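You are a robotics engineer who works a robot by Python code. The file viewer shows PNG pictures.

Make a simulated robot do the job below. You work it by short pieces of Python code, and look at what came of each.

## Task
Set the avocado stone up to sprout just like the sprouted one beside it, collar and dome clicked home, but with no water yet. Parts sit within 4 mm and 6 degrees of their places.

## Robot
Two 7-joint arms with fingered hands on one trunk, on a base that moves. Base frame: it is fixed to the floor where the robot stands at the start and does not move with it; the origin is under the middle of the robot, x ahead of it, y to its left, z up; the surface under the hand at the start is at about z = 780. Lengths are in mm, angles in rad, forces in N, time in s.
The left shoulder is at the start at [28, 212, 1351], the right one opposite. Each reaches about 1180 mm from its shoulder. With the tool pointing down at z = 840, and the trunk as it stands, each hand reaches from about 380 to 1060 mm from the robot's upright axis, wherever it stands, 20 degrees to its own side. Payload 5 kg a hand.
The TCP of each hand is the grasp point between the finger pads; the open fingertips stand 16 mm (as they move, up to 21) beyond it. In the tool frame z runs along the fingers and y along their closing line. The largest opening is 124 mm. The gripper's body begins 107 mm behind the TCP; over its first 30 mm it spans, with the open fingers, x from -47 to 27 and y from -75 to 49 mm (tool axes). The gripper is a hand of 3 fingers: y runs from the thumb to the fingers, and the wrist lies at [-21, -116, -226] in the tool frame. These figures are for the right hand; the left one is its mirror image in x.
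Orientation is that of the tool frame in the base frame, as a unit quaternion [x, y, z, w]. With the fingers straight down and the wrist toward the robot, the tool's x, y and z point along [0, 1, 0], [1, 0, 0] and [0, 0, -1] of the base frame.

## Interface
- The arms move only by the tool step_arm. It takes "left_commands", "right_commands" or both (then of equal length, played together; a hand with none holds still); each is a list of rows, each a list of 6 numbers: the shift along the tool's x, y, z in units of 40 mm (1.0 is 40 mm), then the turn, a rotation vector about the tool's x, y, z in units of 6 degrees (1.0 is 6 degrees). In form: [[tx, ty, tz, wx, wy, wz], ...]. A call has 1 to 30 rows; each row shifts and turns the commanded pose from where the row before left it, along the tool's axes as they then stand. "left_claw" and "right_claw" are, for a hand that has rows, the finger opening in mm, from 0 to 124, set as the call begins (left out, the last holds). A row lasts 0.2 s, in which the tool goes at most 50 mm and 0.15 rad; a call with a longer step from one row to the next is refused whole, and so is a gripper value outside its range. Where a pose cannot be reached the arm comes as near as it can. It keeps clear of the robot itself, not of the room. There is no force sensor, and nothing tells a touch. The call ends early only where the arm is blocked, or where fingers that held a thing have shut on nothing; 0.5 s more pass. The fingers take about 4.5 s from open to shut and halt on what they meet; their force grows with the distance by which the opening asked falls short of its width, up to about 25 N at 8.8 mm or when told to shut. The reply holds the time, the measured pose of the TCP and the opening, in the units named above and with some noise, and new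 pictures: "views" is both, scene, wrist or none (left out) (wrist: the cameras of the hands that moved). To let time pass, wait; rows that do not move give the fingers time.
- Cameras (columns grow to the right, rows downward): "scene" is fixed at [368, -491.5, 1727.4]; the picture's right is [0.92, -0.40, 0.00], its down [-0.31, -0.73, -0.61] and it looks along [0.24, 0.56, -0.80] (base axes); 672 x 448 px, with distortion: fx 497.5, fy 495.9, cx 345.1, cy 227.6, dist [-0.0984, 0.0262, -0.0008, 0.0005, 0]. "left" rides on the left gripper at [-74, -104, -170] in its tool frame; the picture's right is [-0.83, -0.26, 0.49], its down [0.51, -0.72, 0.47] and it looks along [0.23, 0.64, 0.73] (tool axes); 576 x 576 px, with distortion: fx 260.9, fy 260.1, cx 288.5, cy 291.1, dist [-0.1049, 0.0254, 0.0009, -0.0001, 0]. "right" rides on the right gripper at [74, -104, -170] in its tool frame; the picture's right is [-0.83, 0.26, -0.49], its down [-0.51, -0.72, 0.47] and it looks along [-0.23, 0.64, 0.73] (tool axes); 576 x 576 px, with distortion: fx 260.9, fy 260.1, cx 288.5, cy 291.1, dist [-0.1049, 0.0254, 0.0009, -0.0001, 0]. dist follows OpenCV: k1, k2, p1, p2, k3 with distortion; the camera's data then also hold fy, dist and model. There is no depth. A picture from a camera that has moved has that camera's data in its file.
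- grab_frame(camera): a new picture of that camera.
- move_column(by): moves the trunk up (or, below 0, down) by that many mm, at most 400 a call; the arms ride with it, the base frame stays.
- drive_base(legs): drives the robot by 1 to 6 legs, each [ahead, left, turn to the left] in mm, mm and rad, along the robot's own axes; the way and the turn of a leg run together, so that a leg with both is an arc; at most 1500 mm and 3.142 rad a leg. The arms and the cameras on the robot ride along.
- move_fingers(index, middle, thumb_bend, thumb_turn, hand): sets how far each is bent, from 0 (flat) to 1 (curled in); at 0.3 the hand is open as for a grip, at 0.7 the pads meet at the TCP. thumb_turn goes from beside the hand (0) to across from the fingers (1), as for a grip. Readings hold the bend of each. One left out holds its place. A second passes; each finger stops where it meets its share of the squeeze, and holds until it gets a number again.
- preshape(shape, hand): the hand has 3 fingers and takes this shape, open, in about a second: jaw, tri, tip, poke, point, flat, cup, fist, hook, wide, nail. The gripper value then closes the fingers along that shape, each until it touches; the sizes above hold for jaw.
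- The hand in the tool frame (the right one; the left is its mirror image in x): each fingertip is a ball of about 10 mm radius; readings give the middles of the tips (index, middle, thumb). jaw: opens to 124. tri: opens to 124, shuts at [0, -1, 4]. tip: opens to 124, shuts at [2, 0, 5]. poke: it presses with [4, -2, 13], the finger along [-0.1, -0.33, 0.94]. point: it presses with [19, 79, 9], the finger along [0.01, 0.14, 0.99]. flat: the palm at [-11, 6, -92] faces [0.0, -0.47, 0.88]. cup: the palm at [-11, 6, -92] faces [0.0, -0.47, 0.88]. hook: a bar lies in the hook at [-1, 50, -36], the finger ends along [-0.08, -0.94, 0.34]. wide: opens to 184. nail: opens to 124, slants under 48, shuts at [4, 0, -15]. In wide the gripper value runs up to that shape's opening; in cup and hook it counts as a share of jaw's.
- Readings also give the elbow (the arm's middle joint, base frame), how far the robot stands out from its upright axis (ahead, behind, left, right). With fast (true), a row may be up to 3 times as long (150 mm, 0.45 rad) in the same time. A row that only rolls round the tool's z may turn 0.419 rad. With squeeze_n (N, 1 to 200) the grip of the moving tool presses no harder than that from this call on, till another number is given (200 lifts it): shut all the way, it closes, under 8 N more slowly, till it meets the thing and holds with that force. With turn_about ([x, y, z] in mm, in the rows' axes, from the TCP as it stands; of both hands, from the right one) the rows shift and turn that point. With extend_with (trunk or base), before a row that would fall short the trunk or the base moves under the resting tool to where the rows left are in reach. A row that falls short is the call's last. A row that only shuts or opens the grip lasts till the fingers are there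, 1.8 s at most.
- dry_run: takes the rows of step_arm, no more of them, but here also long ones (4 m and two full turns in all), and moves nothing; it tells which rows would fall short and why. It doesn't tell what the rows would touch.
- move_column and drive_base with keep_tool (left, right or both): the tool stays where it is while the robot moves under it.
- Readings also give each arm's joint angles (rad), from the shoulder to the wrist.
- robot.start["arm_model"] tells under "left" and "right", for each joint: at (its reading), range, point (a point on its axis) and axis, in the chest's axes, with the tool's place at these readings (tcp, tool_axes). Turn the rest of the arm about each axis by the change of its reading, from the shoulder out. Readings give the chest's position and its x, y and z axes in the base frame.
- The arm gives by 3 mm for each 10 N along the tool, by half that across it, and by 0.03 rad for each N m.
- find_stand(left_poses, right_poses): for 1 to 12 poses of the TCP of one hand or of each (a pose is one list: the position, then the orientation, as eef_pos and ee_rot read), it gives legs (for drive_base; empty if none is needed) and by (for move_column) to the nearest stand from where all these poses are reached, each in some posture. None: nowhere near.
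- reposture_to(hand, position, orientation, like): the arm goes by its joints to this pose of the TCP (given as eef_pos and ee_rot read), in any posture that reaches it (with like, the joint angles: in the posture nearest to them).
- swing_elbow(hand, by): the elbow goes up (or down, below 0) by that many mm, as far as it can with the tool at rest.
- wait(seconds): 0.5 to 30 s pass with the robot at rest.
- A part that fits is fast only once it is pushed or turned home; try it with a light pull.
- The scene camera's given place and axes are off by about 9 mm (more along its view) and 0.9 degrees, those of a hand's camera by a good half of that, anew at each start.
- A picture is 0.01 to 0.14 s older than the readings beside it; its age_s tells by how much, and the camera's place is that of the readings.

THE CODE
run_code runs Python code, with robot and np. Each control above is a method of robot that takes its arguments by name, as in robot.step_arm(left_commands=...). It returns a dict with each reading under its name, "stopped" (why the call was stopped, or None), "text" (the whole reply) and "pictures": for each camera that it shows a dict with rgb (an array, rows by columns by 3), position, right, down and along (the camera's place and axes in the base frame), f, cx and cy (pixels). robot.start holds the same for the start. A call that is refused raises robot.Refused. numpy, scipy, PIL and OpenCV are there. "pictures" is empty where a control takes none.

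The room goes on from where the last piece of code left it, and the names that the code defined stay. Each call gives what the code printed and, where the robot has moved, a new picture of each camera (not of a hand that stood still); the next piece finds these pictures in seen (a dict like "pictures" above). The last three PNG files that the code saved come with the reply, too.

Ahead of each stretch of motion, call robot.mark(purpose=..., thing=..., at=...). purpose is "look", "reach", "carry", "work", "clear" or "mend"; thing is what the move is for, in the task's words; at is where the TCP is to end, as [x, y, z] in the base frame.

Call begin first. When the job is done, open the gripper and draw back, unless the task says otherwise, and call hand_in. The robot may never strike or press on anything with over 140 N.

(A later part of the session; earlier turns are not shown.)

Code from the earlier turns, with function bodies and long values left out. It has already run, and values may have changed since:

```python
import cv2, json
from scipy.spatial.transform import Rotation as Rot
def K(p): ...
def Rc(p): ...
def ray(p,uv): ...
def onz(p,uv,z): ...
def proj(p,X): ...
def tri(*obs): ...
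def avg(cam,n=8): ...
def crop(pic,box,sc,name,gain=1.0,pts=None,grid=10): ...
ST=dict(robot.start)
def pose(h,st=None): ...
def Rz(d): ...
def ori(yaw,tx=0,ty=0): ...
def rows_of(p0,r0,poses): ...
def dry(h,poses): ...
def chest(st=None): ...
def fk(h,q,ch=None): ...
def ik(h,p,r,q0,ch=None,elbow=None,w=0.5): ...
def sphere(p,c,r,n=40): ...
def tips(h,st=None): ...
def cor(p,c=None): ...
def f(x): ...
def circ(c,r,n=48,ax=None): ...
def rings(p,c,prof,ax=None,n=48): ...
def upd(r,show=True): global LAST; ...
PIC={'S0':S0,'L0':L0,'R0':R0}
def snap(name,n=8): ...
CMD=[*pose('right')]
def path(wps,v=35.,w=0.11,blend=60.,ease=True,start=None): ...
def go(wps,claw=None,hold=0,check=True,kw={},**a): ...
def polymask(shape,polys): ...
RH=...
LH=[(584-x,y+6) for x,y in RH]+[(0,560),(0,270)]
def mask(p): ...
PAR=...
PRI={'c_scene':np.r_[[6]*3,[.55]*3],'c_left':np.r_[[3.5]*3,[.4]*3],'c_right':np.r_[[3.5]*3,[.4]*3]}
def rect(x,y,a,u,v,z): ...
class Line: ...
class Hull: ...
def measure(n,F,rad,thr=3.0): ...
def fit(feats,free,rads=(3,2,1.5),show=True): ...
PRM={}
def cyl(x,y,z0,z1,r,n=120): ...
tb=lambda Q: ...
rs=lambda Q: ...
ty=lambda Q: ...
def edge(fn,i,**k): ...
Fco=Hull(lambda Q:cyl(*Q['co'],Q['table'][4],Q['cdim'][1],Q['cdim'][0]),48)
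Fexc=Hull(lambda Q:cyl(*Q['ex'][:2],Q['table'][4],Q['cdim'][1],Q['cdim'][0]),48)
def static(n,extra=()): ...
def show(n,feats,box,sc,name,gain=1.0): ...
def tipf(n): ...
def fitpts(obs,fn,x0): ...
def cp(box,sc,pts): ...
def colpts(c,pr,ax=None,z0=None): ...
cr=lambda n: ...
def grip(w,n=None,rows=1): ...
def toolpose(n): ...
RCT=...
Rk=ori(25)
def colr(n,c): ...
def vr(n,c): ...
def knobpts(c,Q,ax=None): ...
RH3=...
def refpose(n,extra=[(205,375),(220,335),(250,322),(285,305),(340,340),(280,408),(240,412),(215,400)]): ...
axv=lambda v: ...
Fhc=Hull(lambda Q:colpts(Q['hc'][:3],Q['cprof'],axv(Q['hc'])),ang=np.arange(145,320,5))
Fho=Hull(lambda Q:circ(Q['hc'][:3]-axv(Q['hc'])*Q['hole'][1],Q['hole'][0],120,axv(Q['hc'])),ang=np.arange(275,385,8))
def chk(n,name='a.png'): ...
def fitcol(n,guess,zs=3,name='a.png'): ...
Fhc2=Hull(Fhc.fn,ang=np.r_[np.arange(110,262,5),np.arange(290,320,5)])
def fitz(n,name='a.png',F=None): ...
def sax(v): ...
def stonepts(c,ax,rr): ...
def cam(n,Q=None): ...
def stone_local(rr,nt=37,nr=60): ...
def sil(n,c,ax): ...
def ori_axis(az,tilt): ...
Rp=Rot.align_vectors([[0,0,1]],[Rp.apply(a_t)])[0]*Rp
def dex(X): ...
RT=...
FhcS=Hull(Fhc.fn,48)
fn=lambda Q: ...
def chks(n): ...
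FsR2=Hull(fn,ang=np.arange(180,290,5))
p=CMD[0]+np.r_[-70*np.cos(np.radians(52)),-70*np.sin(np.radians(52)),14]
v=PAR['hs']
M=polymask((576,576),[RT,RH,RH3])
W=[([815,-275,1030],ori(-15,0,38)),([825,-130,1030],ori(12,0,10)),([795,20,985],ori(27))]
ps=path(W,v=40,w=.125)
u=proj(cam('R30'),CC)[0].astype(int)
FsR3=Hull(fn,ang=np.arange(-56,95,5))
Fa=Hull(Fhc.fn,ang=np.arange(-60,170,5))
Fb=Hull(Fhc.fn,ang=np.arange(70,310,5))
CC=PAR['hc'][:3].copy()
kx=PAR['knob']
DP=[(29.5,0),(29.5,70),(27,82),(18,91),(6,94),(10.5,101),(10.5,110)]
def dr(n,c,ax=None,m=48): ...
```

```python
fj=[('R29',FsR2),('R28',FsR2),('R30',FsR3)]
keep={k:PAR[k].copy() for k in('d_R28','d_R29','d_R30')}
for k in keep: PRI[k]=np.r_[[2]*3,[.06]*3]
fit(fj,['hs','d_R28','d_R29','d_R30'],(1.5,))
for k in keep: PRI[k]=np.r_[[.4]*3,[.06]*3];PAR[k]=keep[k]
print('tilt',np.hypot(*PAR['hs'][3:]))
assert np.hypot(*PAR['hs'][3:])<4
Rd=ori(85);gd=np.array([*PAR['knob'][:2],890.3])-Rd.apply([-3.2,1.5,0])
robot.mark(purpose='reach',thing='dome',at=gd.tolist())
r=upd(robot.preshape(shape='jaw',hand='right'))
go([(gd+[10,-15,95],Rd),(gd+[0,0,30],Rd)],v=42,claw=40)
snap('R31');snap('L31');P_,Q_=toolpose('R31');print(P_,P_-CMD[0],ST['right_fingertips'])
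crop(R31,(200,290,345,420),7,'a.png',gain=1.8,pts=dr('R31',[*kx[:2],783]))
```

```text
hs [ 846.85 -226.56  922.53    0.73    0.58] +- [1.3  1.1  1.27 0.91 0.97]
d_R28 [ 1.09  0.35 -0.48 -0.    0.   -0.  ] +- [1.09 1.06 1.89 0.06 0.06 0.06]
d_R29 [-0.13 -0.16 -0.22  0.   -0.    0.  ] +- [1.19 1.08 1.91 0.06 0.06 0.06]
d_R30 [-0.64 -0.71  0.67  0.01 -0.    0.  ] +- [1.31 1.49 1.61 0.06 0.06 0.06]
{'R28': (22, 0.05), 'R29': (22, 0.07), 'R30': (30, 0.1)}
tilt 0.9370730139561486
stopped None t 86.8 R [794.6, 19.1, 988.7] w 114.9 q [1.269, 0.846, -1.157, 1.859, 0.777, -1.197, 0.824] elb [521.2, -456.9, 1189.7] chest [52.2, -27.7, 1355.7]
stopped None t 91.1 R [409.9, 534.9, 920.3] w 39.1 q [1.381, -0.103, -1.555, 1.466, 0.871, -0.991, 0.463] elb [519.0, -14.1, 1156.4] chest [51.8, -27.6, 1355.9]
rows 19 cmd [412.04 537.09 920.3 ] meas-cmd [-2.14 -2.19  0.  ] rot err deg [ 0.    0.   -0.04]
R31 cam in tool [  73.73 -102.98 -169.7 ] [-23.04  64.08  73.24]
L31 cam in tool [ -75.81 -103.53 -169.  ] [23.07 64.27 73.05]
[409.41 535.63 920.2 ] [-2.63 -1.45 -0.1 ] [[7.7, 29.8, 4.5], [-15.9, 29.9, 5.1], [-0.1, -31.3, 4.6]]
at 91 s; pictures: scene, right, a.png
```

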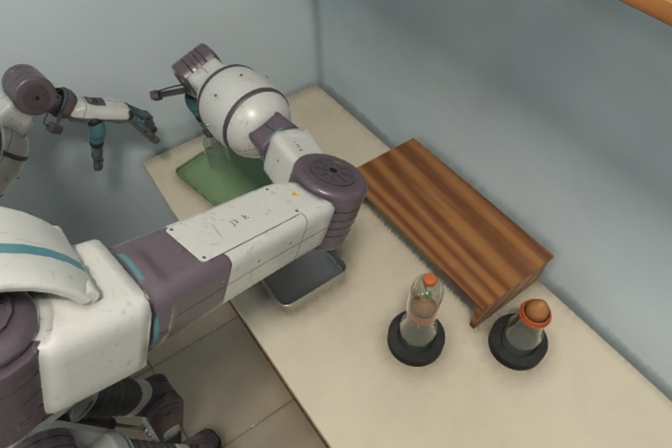

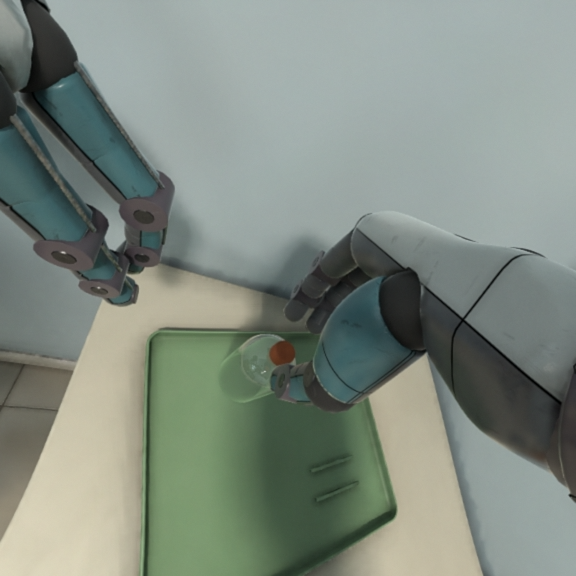

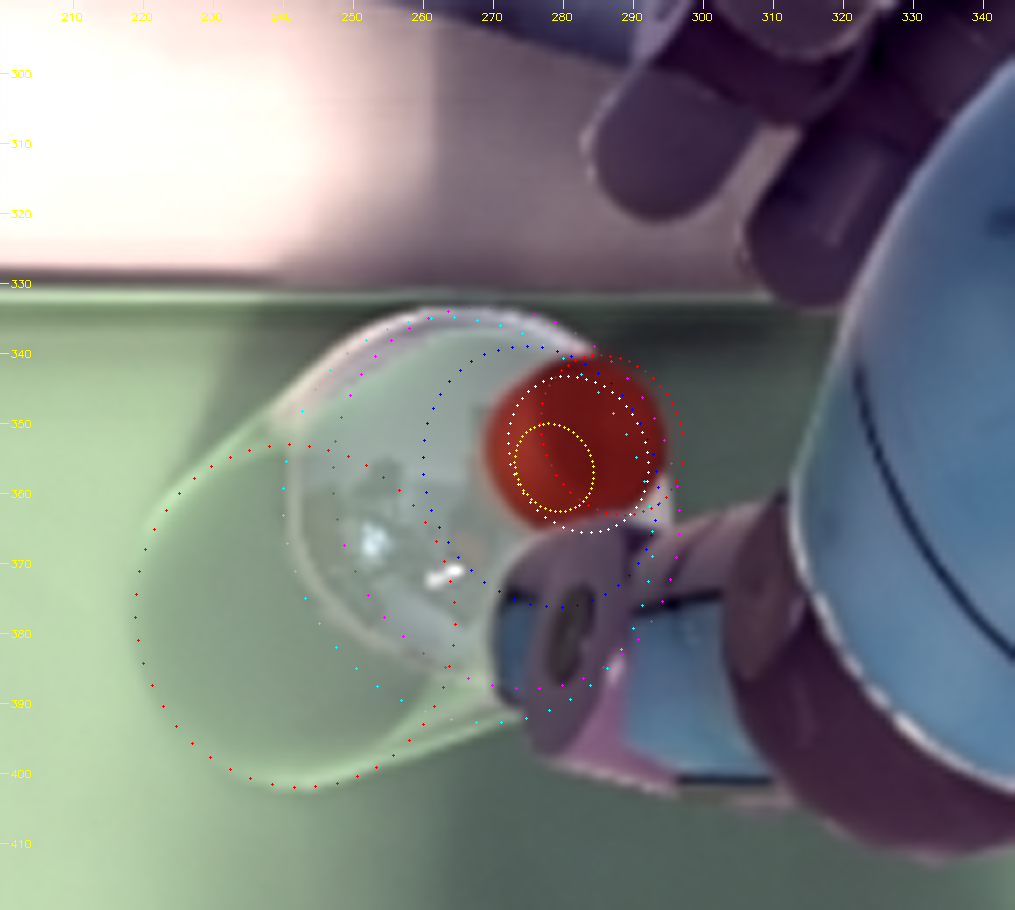

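```python
go([(gd+[.5,.6,-.5],Rd)],v=12,claw=33)
snap('R32');snap('L32');P_,Q_=toolpose('R32');print(P_,P_-CMD[0],ST['right_fingertips'])
RK=[(576,250),(480,232),(385,203),(350,220),(315,238),(279,310),(284,328),(302,328),(315,340),(311,353),(272,355),(266,385),(280,402),(335,416),(425,365),(460,420),(576,510)]
R32['mask']=polymask((576,576),[RK])
PAR['hk']=PAR['knob'].copy();PRM['hk']=PAR['hk'].copy();PRI['hk']=np.array([5,5,.1])
Fk=Hull(lambda Q:knobpts(Q['hk'],Q),48);Fk.col=[-.7,.7,0];fit([('R32',Fk)],['hk'],(3,1.5));print('knob in tool',Q_.inv().apply(PAR['hk']-P_))
crop(R32,(200,290,345,420),7,'a.png',gain=1.8,pts=dr('R32',[*PAR['hk'][:2],783]))
u=proj(cam('L32'),P_)[0].astype(int)
crop(L32,(u[0]-55,u[1]-50,u[0]+60,u[1]+65),9,'b.png',gain=1.3)
```

```text
stopped None t 92.4 R [409.9, 536.4, 890.4] w 32.7 q [1.342, -0.108, -1.573, 1.429, 0.845, -0.956, 0.449] elb [510.9, -14.9, 1139.2] chest [52.0, -27.7, 1355.9]
rows 5 cmd [412.54 537.69 889.8 ] meas-cmd [-2.64 -1.29  0.6 ] rot err deg [ 0.    0.11 -0.16]
R32 cam in tool [  72.65 -103.23 -169.85] [-23.05  64.19  73.14]
L32 cam in tool [ -75.91 -103.56 -169.  ] [23.07 64.23 73.09]
[410.53 537.01 890.6 ] [-2.02 -0.67  0.8 ] [[8.1, 25.8, 4.5], [-15.7, 28.3, 4.4], [0.3, -27.3, 3.4]]
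hk [414.77 538.73 893.44] +- [0.09 0.11 0.1 ]
{'R32': (33, 0.02)}
knob in tool [-4.07  2.09 -2.85]
at 92 s; pictures: scene, right, a.png, b.png
```

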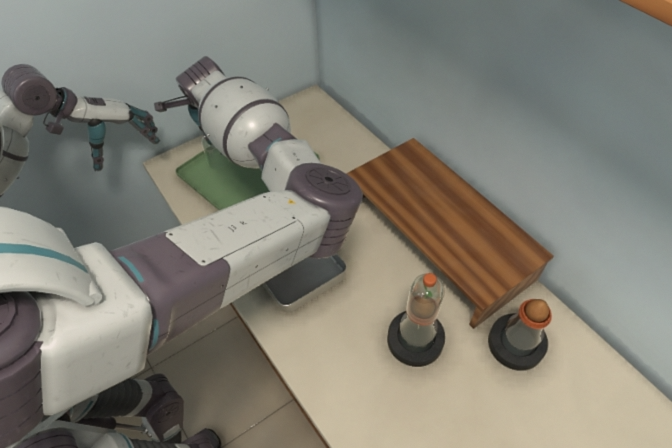

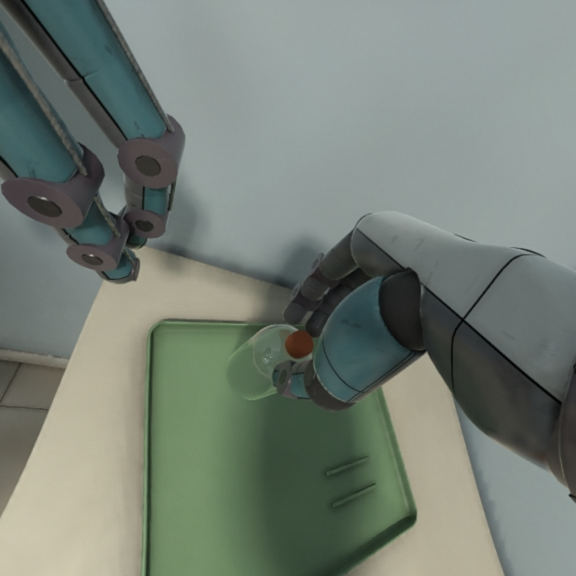

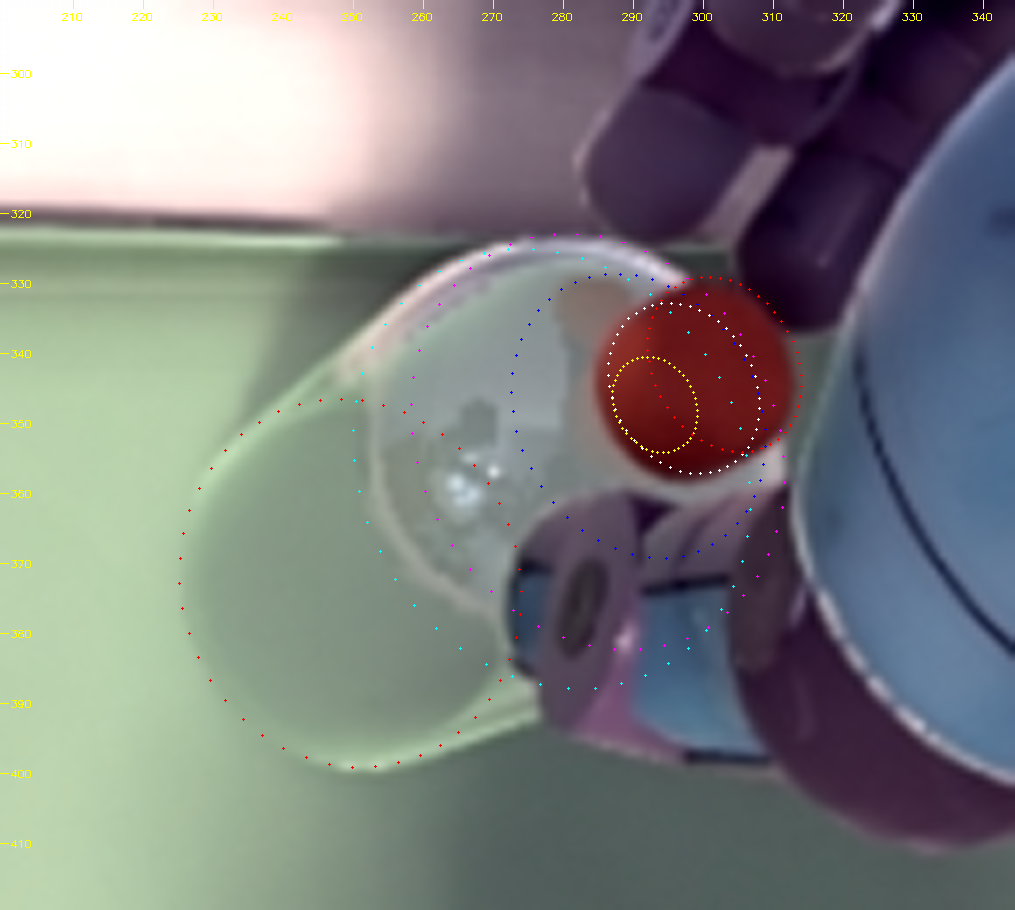

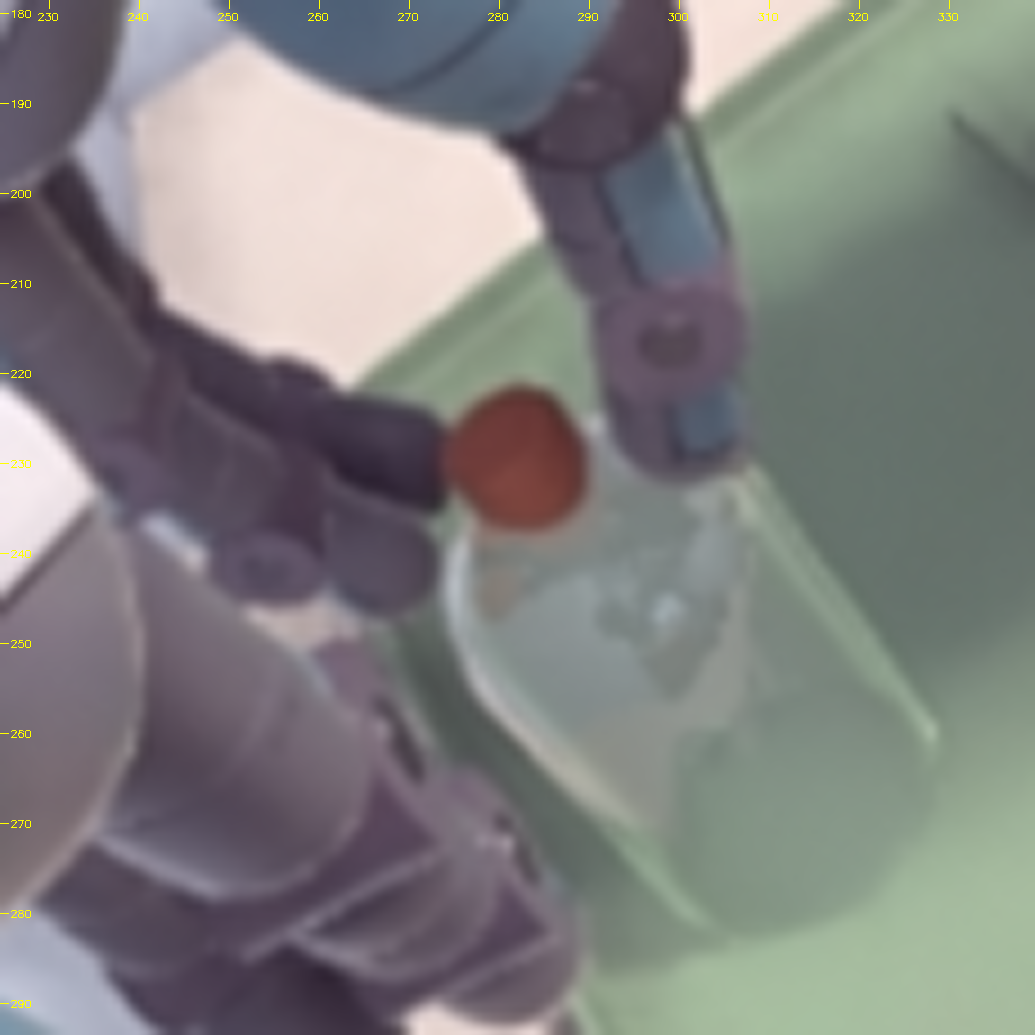

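```python
P32,Q32=toolpose('R32');d_t=Q32.inv().apply(np.r_[PAR['hk'][:2],783]-P32);print(d_t)
grip(0,18)
snap('R33');crop(R33,(200,290,345,420),7,'a.png',gain=1.8,pts=dr('R33',[*PAR['hk'][:2],783]))
assert ST['right_width']>5
robot.mark(purpose='carry',thing='dome',at=[843,-224,1019])
go([(gd+[0,0,60],Rd)],v=20)
snap('R34');snap('L34');P_,Q_=toolpose('R34');print(P_,ST['right_fingertips']);c=P_+Q_.apply(d_t)
crop(R34,(200,290,345,420),7,'b.png',gain=1.8,pts=dr('R34',c))
u=proj(cam('L34'),P_)[0].astype(int)
crop(L34,(u[0]-45,u[1]-35,u[0]+70,u[1]+80),9,'c.png',gain=1.5,pts=dr('L34',c))
```

```text
[ -4.41   2.05 107.59]
stopped None t 94.0 R [410.5, 536.0, 891.4] w 10.2 q [1.344, -0.108, -1.573, 1.431, 0.841, -0.956, 0.45] elb [510.9, -14.9, 1139.2] chest [52.0, -28.0, 1355.9]
[[7.2, 13.6, 4.8], [-15.5, 15.6, 5.5], [0.4, -17.8, 3.4]] [0.68, 0.66, 0.67, 1.0]
R33 cam in tool [  72.1  -103.16 -169.3 ] [-23.    64.2   73.13]
stopped None t 95.4 R [411.2, 535.2, 950.9] w 10.4 q [1.408, -0.103, -1.527, 1.492, 0.894, -1.028, 0.466] elb [523.6, -12.1, 1168.2] chest [52.0, -27.8, 1355.8]
rows 5 cmd [412.04 537.09 950.3 ] meas-cmd [-0.84 -1.89  0.6 ] rot err deg [ 0.11 -0.   -0.04]
R34 cam in tool [  73.98 -103.46 -170.1 ] [-23.14  64.04  73.24]
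L34 cam in tool [ -75.84 -103.44 -169.1 ] [23.07 64.23 73.09]
[410.58 535.33 951.2 ] [[7.4, 13.1, 5.0], [-16.0, 15.3, 4.9], [-0.7, -15.9, 3.3]]
at 95 s; pictures: scene, right, a.png, b.png, c.png
```

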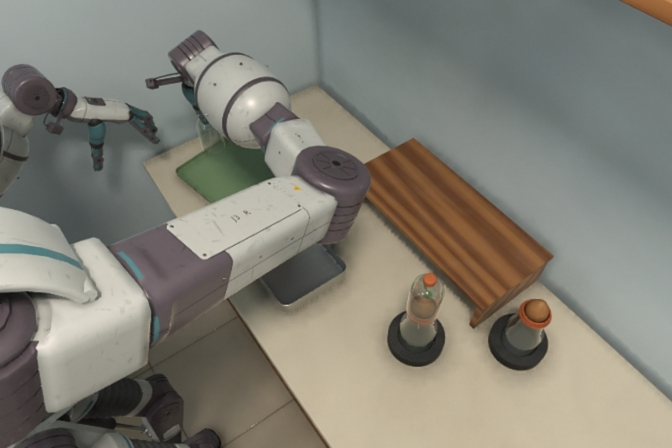

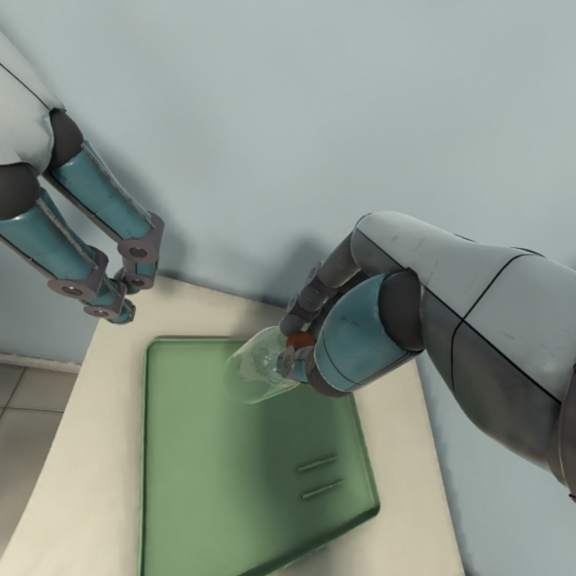

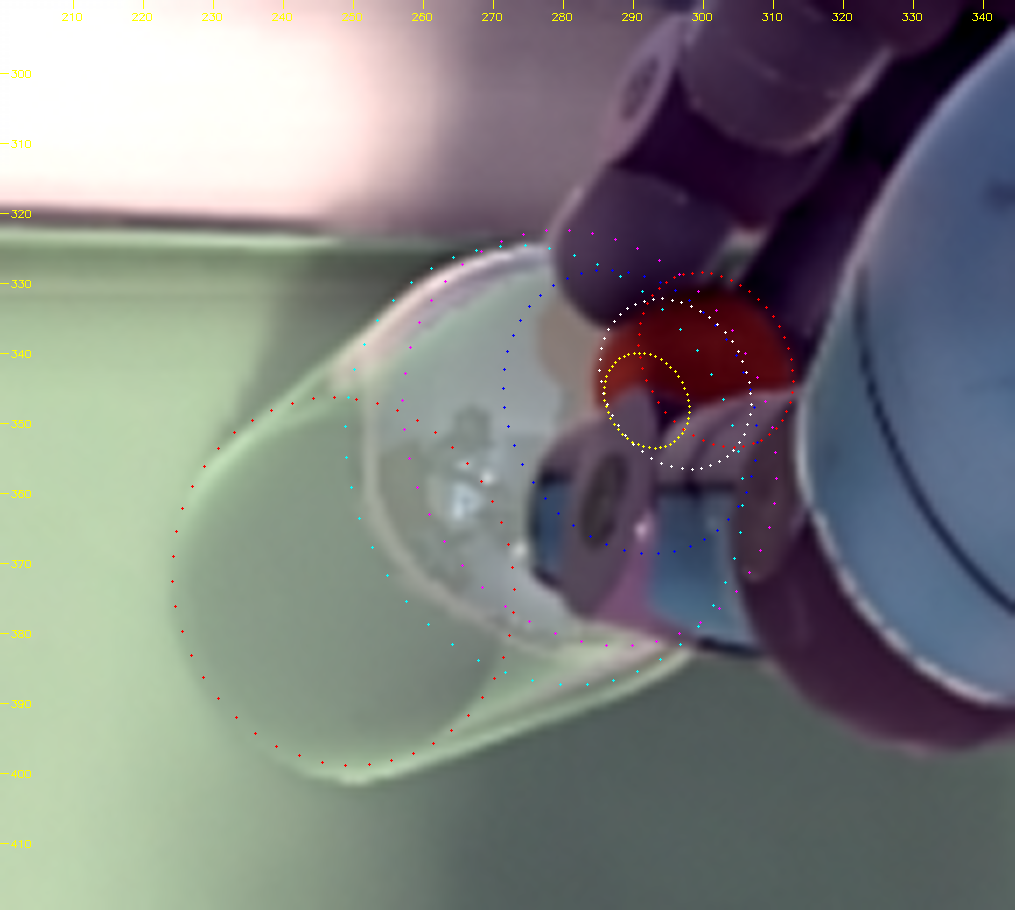

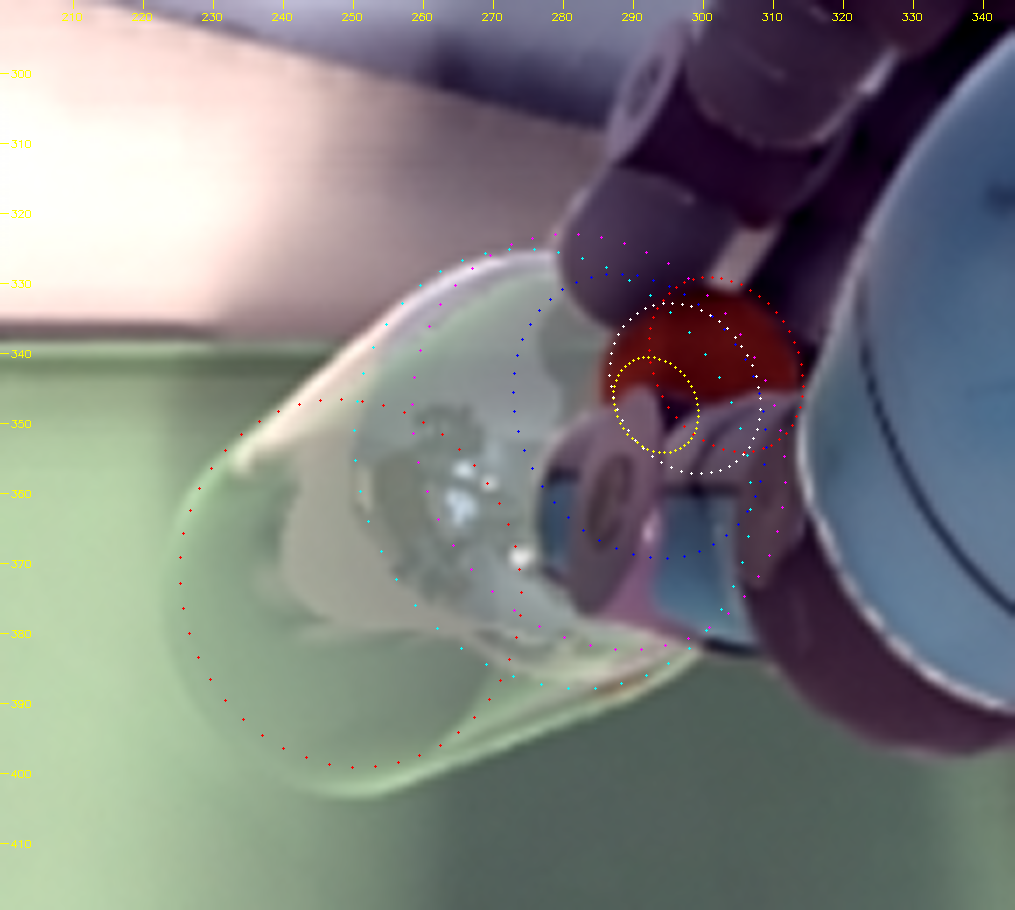

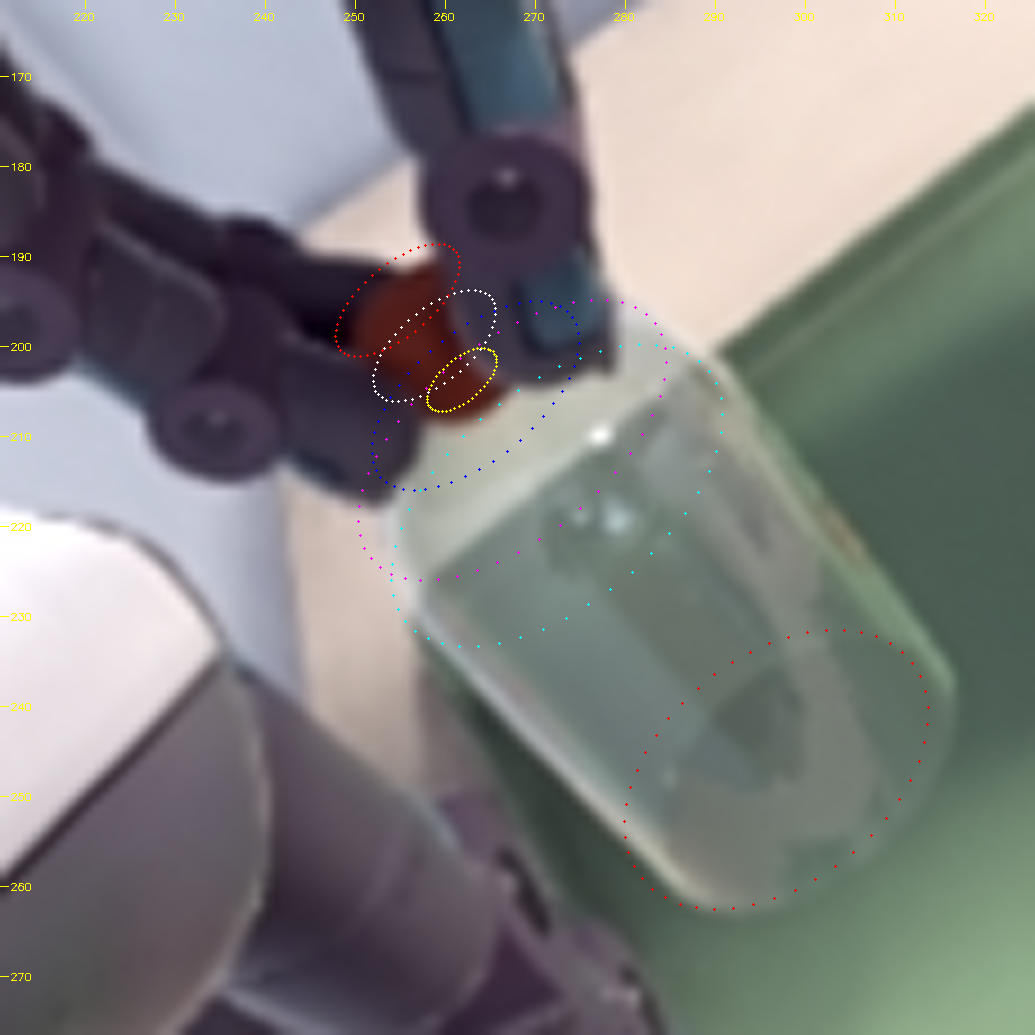

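```python
PAR['dp']=np.array([29.6,70,26,83.]);PRI['dp']=np.array([1,2,1,2.]);PRM['dp']=PAR['dp'].copy()
def domepts(v,d):
    a=axv(v);a=a/np.linalg.norm(a);return np.concatenate([circ(v[:3]+a*h,r,120,a) for r,h in((d[0],0),(d[0],d[1]),(d[2],d[3]))])
class Side:
    """outline of the dome's straight wall"""
    def __init__(s,sg,key='hd'): s.sg=sg;s.sig=.35;s.t=np.linspace(4,62,14);s.key=key;s.thr=3
    def pts(s,Q,c,N=None):
        v=Q[s.key];a=axv(v);a=a/np.linalg.norm(a);d=c['position']-v[:3];d=d-a*(d@a);D=np.linalg.norm(d);d=d/D;r=Q['dp'][0]
        o=r*(d*r/D+s.sg*np.cross(a,d)*np.sqrt(1-(r/D)**2));X=v[:3]+o+np.outer(s.t,a);uv=proj(c,X)
        if N is not None: return uv
        t=proj(c,X+a*.1)-uv;t/=np.linalg.norm(t,axis=1)[:,None];n=np.c_[-t[:,1],t[:,0]];n*=np.sign(((proj(c,X+o*.01)-uv)*n).sum(1))[:,None];return uv,n
def dfe(n,foot,top,knob,key='hd'):
    out=[Side(1,key),Side(-1,key),Hull(lambda Q:domepts(Q[key],Q['dp']),ang=np.r_[foot,top])]
    for F in out: F.col=[-.6,-.6,-.6];F.thr=1.5;F.usemask=False
    if len(knob):
        F=Hull(lambda Q:knobpts(Q[key][:3]+axv(Q[key])*110.3,Q,axv(Q[key])),ang=knob);F.col=[-.7,.7,0];F.usemask=False;out.append(F)
    return [(n,F) for F in out]
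PAR['hd0']=np.r_[PAR['hk'][:2],783.1,0,0];PRM['hd0']=PAR['hd0'].copy();PRI['hd0']=np.array([1,1,.3,.1,.1])
fit(dfe('R32',np.arange(80,225,6),np.arange(240,285,6),np.arange(0,360,10),'hd0'),['hd0','dp'],(1.5,1.2))
PAR['hd']=np.r_[c+Q_.apply([1.5,-3.5,0]),0,2];PRM['hd']=PAR['hd'].copy();PRI['hd']=np.array([9,9,1.5,5,5])
L34['mask']=polymask((576,576),[LH,[(0,0),(400,0),(330,150),(325,270),(220,280),(0,280)]]);fit(static('L34'),['d_L34'],(2,1.5))
fd=dfe('R34',np.arange(80,225,6),np.arange(240,268,6),np.arange(250,350,10))+dfe('L34',np.arange(-10,120,8),[],[])
fit(fd,['hd'],(2.5,1.5));v=PAR['hd'];d_t=Q_.inv().apply(v[:3]-P_);da_t=Q_.inv().apply(axv(v));print(d_t,da_t*57.3)
show('R34',fd,(200,290,345,420),7,'a.png',1.8)
Rk2=Rot.align_vectors([[0,0,1]],[Rk.apply(da_t)])[0]*Rk
hov=np.r_[CC[:2],966]-Rk2.apply(d_t)
assert (Rk2*Rk.inv()).magnitude()<.07
go([([470,480,1030],ori(78)),([795,70,1065],ori(42)),(hov+[-10,50,5],Rk2),(hov,Rk2)],v=38)
snap('R35');snap('S35');P_,Q_=toolpose('R35');print(P_,P_-CMD[0],ST['right_fingertips'])
crop(R35,(190,290,345,430),7,'b.png',gain=1.3,pts=dr('R35',P_+Q_.apply(d_t),Q_.apply(da_t))[:3]+colr('R35',CC)[3:])
```

```text
hd0 [414.99 538.8  783.03  -0.07   0.03] +- [0.19 0.19 0.27 0.08 0.07]
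dp [30.06 69.58 25.91 83.06] +- [0.09 0.93 0.58 1.37]
{'R32': (79, 0.09)}
d_L34 [-0.15  0.02 -0.01 -0.03 -0.04  0.01] +- [0.33 0.34 0.36 0.04 0.04 0.04]
{'L34': (49, 0.12)}
hd [413.52 532.6  843.35   1.41   2.41] +- [0.18 0.14 0.31 0.18 0.15]
{'L34': (45, 0.22), 'R34': (55, 0.14)}
[ -3.32  -2.57 107.84] [ -1.11   2.58 -57.3 ]
stopped None t 101.3 R [839.9, -224.1, 1074.2] w 10.2 q [1.436, 1.285, -1.25, 1.868, 1.112, -0.96, 0.534] elb [421.7, -602.5, 1300.5] chest [51.9, -27.9, 1356.1]
rows 27 cmd [ 841.52 -222.31 1073.76] meas-cmd [-1.62 -1.79  0.44] rot err deg [-0.38  0.    0.15]
R35 cam in tool [  75.39 -102.23 -169.12] [-23.03  64.    73.31]
[ 840.05 -221.49 1073.33] [-1.46  0.83 -0.44] [[9.3, 13.1, 4.8], [-15.5, 16.4, 4.8], [-1.1, -16.2, 2.8]]
at 101 s; pictures: scene, right, a.png, b.png
```

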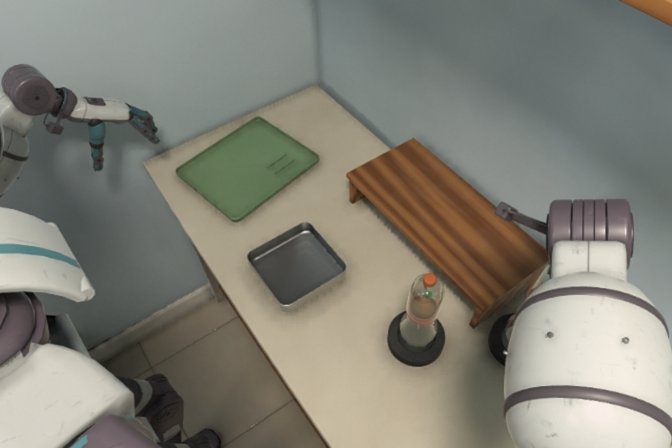

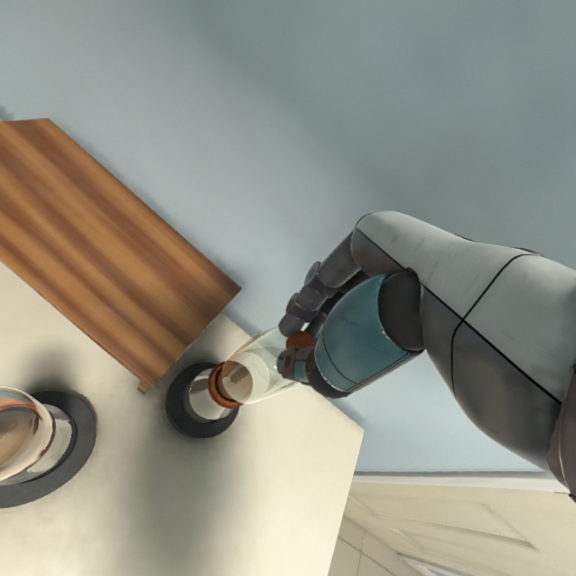

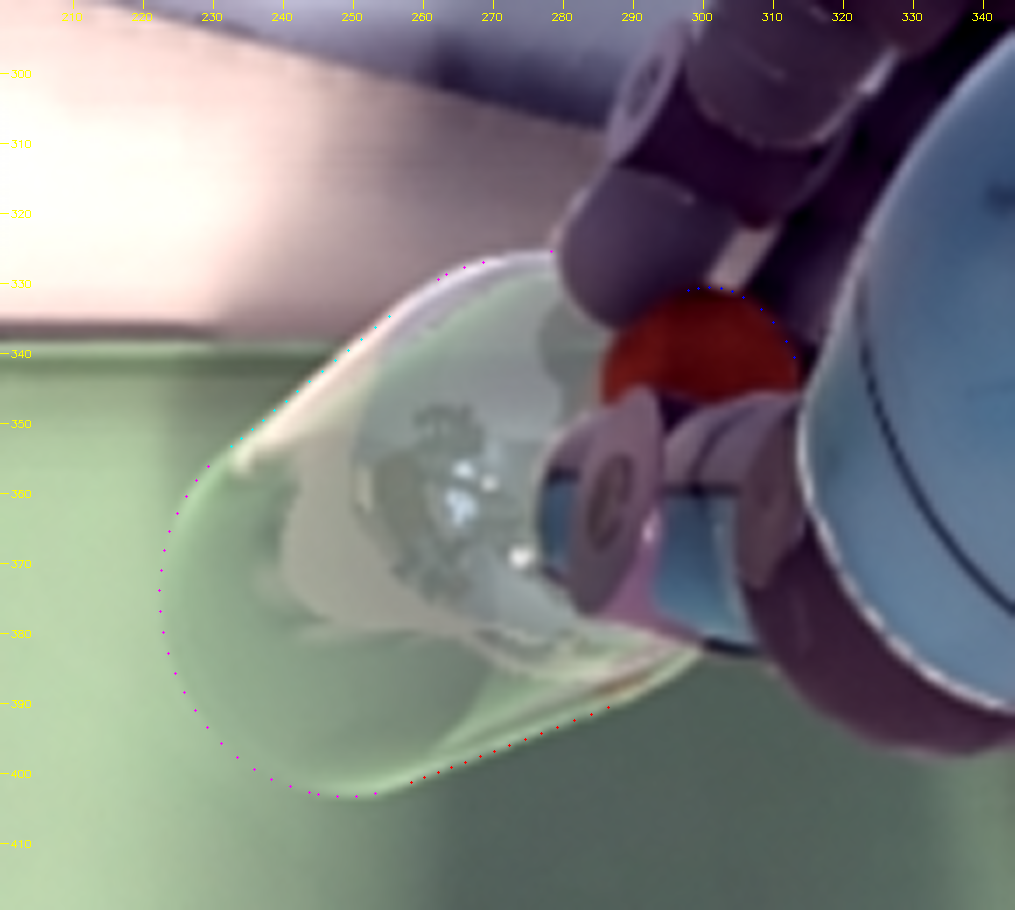

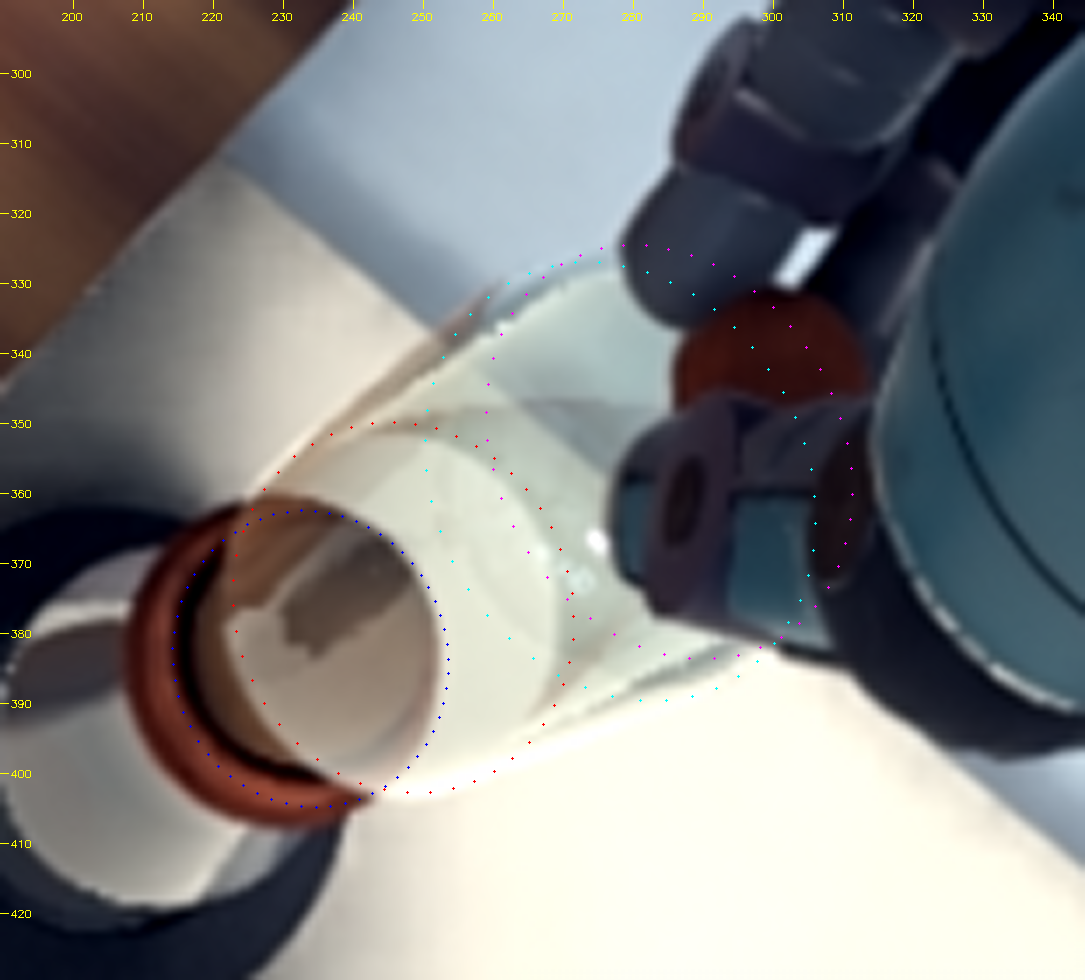

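```python
def chkd(n,cang=np.arange(95,240,5),name='a.png'):
    P_,Q_=toolpose(n);p=PIC[n];u=proj(cam(n),np.r_[cyl(*CC[:2],800,921,38),domepts(np.r_[P_+Q_.apply(d_t),0,0],[34,70,30,90])])
    p['mask']=polymask((576,576),[RK,cv2.convexHull(u.astype(np.float32))[:,0]]);fit(static(n,[Fco,Fexc]),['d_'+n],(2.5,1.5),False)
    a=Q_.apply(da_t);PAR['hd']=np.r_[P_+Q_.apply(d_t),np.degrees(a[:2]/a[2])];PRM['hd']=PAR['hd'].copy();PRI['hd']=np.array([5,5,.4,3,3]);print('pred',PAR['hd'])
    fd=dfe(n,np.arange(112,178,5),[],np.arange(250,350,10))
    for _,F in fd[:2]: F.col=None
    fit(fd,['hd'],(2.5,1.5))
    Fc=Hull(Fhc.fn,ang=cang);Fc.col=[-.7,.7,0];Fc.usemask=False
    PAR['hc']=np.r_[CC,0,0];PRM['hc']=PAR['hc'].copy();PRI['hc']=np.array([3,3,.05,.05,.05]);fit([(n,Fc)],['hc'],(2.5,1.5))
    off=PAR['hc'][:2]-PAR['hd'][:2];print('collar-dome',off)
    show(n,fd+[(n,Fc)],(195,315,320,420),8,name,1.0);return off
off=chkd('R35',name='b.png')
assert np.linalg.norm(off)<5
p=CMD[0]+np.r_[off*.6,925.5-PAR['hd'][2]]
go([(p,Rk2)],v=13)
snap('R36');P_,Q_=toolpose('R36');print(P_,P_-CMD[0]);off=chkd('R36')
```

```text
pred [ 844.13 -225.88  965.57    0.16    0.25]
hd [ 843.32 -227.19  965.45    1.24   -0.16] +- [0.17 0.16 0.38 0.2  0.17]
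{'R35': (41, 0.16)}
hc [ 845.97 -225.84  920.64   -0.     -0.  ] +- [0.12 0.17 0.05 0.05 0.05]
{'R35': (29, 0.19)}
collar-dome [2.65 1.35]
stopped None t 102.7 R [840.5, -221.8, 1033.5] w 10.3 q [1.379, 1.272, -1.264, 1.85, 1.063, -0.897, 0.557] elb [421.9, -602.8, 1288.6] chest [51.9, -28.0, 1356.1]
rows 5 cmd [ 843.1  -221.5  1033.81] meas-cmd [-2.6  -0.3  -0.31] rot err deg [ 0.07 -0.15  0.16]
R36 cam in tool [  73.28 -102.2  -170.93] [-23.1   64.02  73.27]
[ 841.68 -221.31 1034.69] [-1.42  0.19  0.88]
pred [ 846.14 -225.23  926.93   -0.04    0.  ]
hd [ 845.06 -225.23  926.97    0.87   -0.24] +- [0.18 0.19 0.39 0.2  0.19]
{'R36': (38, 0.15)}
hc [ 845.67 -226.03  920.64   -0.      0.  ] +- [0.11 0.16 0.05 0.05 0.05]
{'R36': (29, 0.2)}
collar-dome [ 0.62 -0.8 ]
at 103 s; pictures: scene, right, b.png, a.png
```

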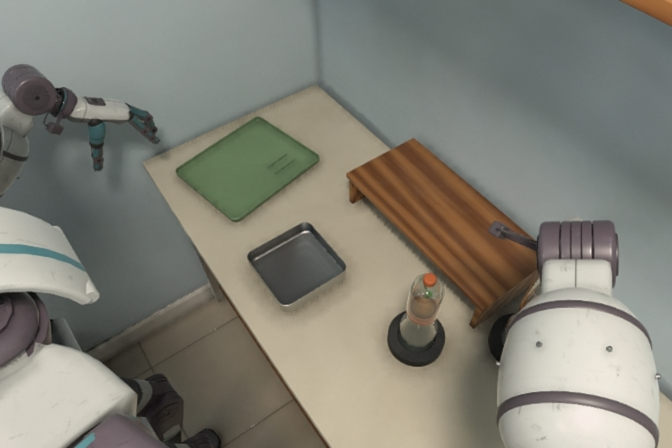

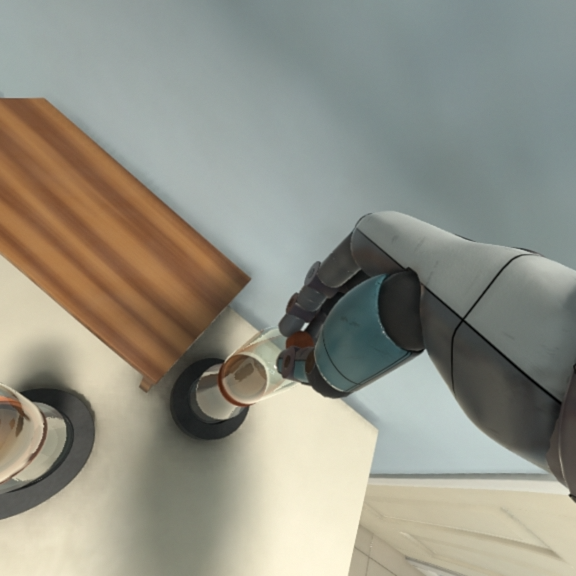

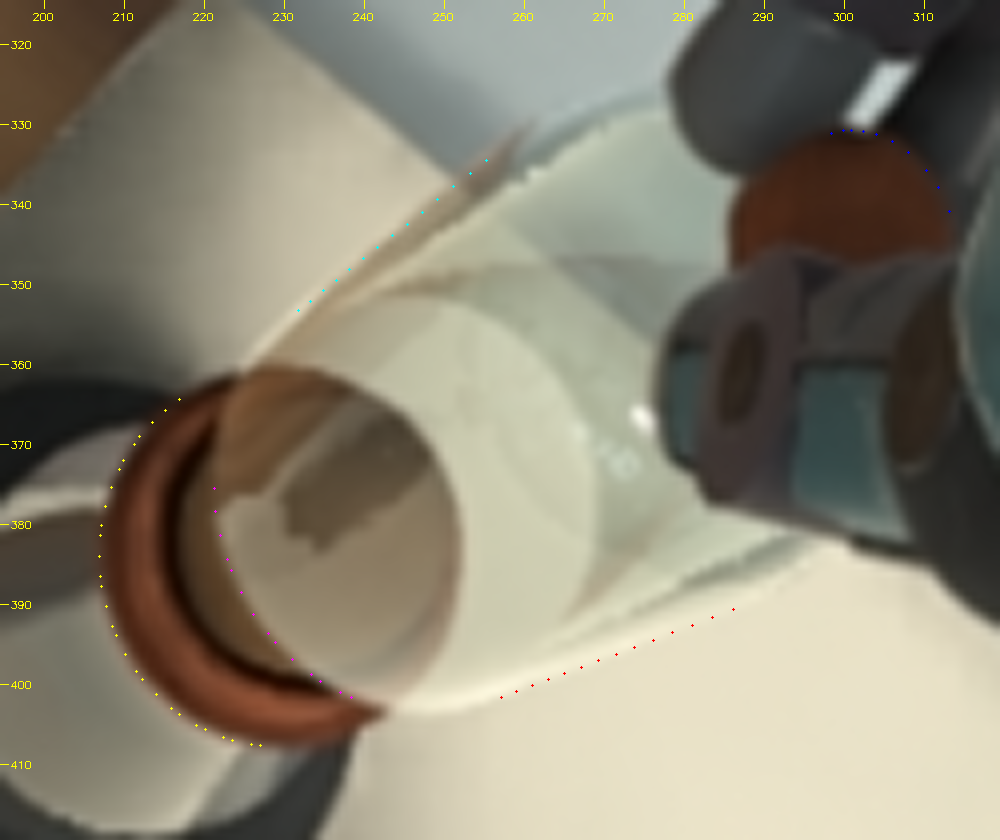

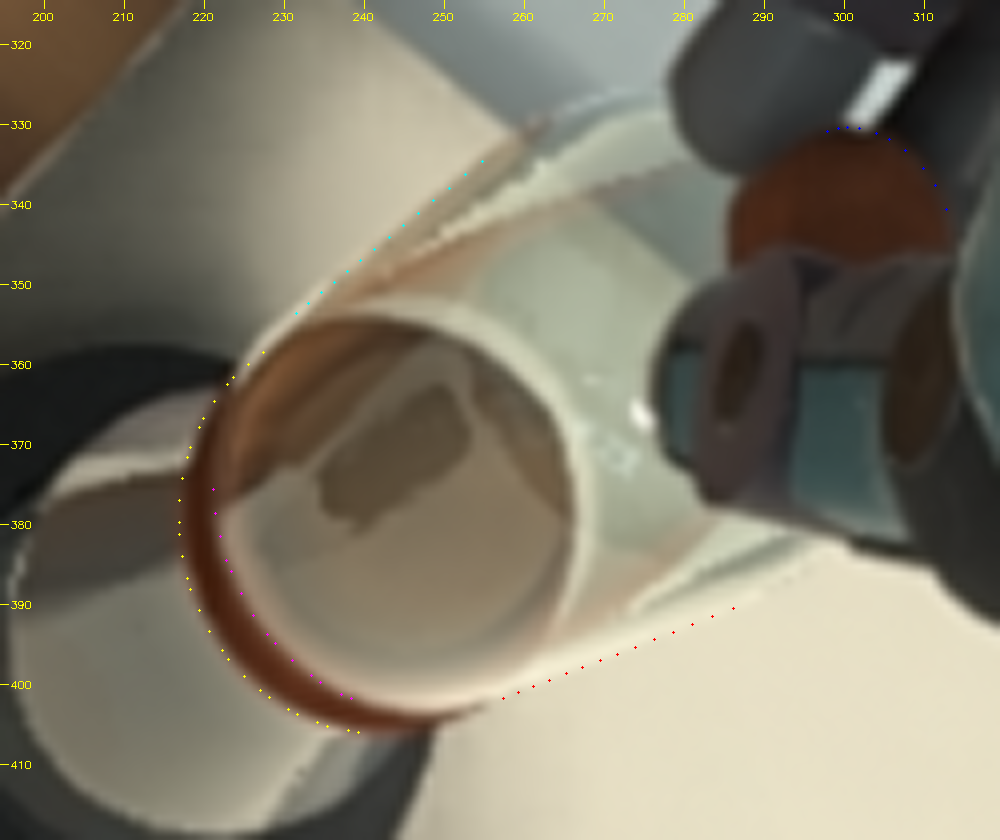

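```python
p=CMD[0]+[.6,-.6,0]
go([(p+[0,0,-3],Rk2),(p+[0,0,-14.5],Rk2)],v=4,blend=1)
snap('R37');P_,Q_=toolpose('R37');print(P_,P_-CMD[0],ST['right_fingertips']);off=chkd('R37')
```

```text
stopped None t 104.0 R [843.1, -221.3, 1021.3] w 9.2 q [1.391, 1.269, -1.306, 1.84, 1.049, -0.867, 0.569] elb [421.2, -603.1, 1285.5] chest [52.1, -27.2, 1355.9]
rows 6 cmd [ 843.7  -222.1  1019.31] meas-cmd [-0.6   0.8   1.99] rot err deg [0.03 0.01 0.16]
R37 cam in tool [  72.87 -104.16 -169.96] [-23.08  64.02  73.26]
[ 842.65 -221.91 1021.36] [-1.05  0.19  2.05] [[9.3, 13.1, 4.8], [-15.7, 15.2, 6.2], [0.4, -15.6, 4.1]]
pred [ 846.78 -225.67  913.58    0.13   -0.08]
hd [ 847.   -226.6   913.61    0.23    0.29] +- [0.19 0.21 0.39 0.2  0.2 ]
{'R37': (38, 0.2)}
hc [ 845.3  -226.16  920.64    0.      0.  ] +- [0.1  0.18 0.05 0.05 0.05]
{'R37': (22, 0.11)}
collar-dome [-1.7   0.43]
at 104 s; pictures: scene, right, a.png
```

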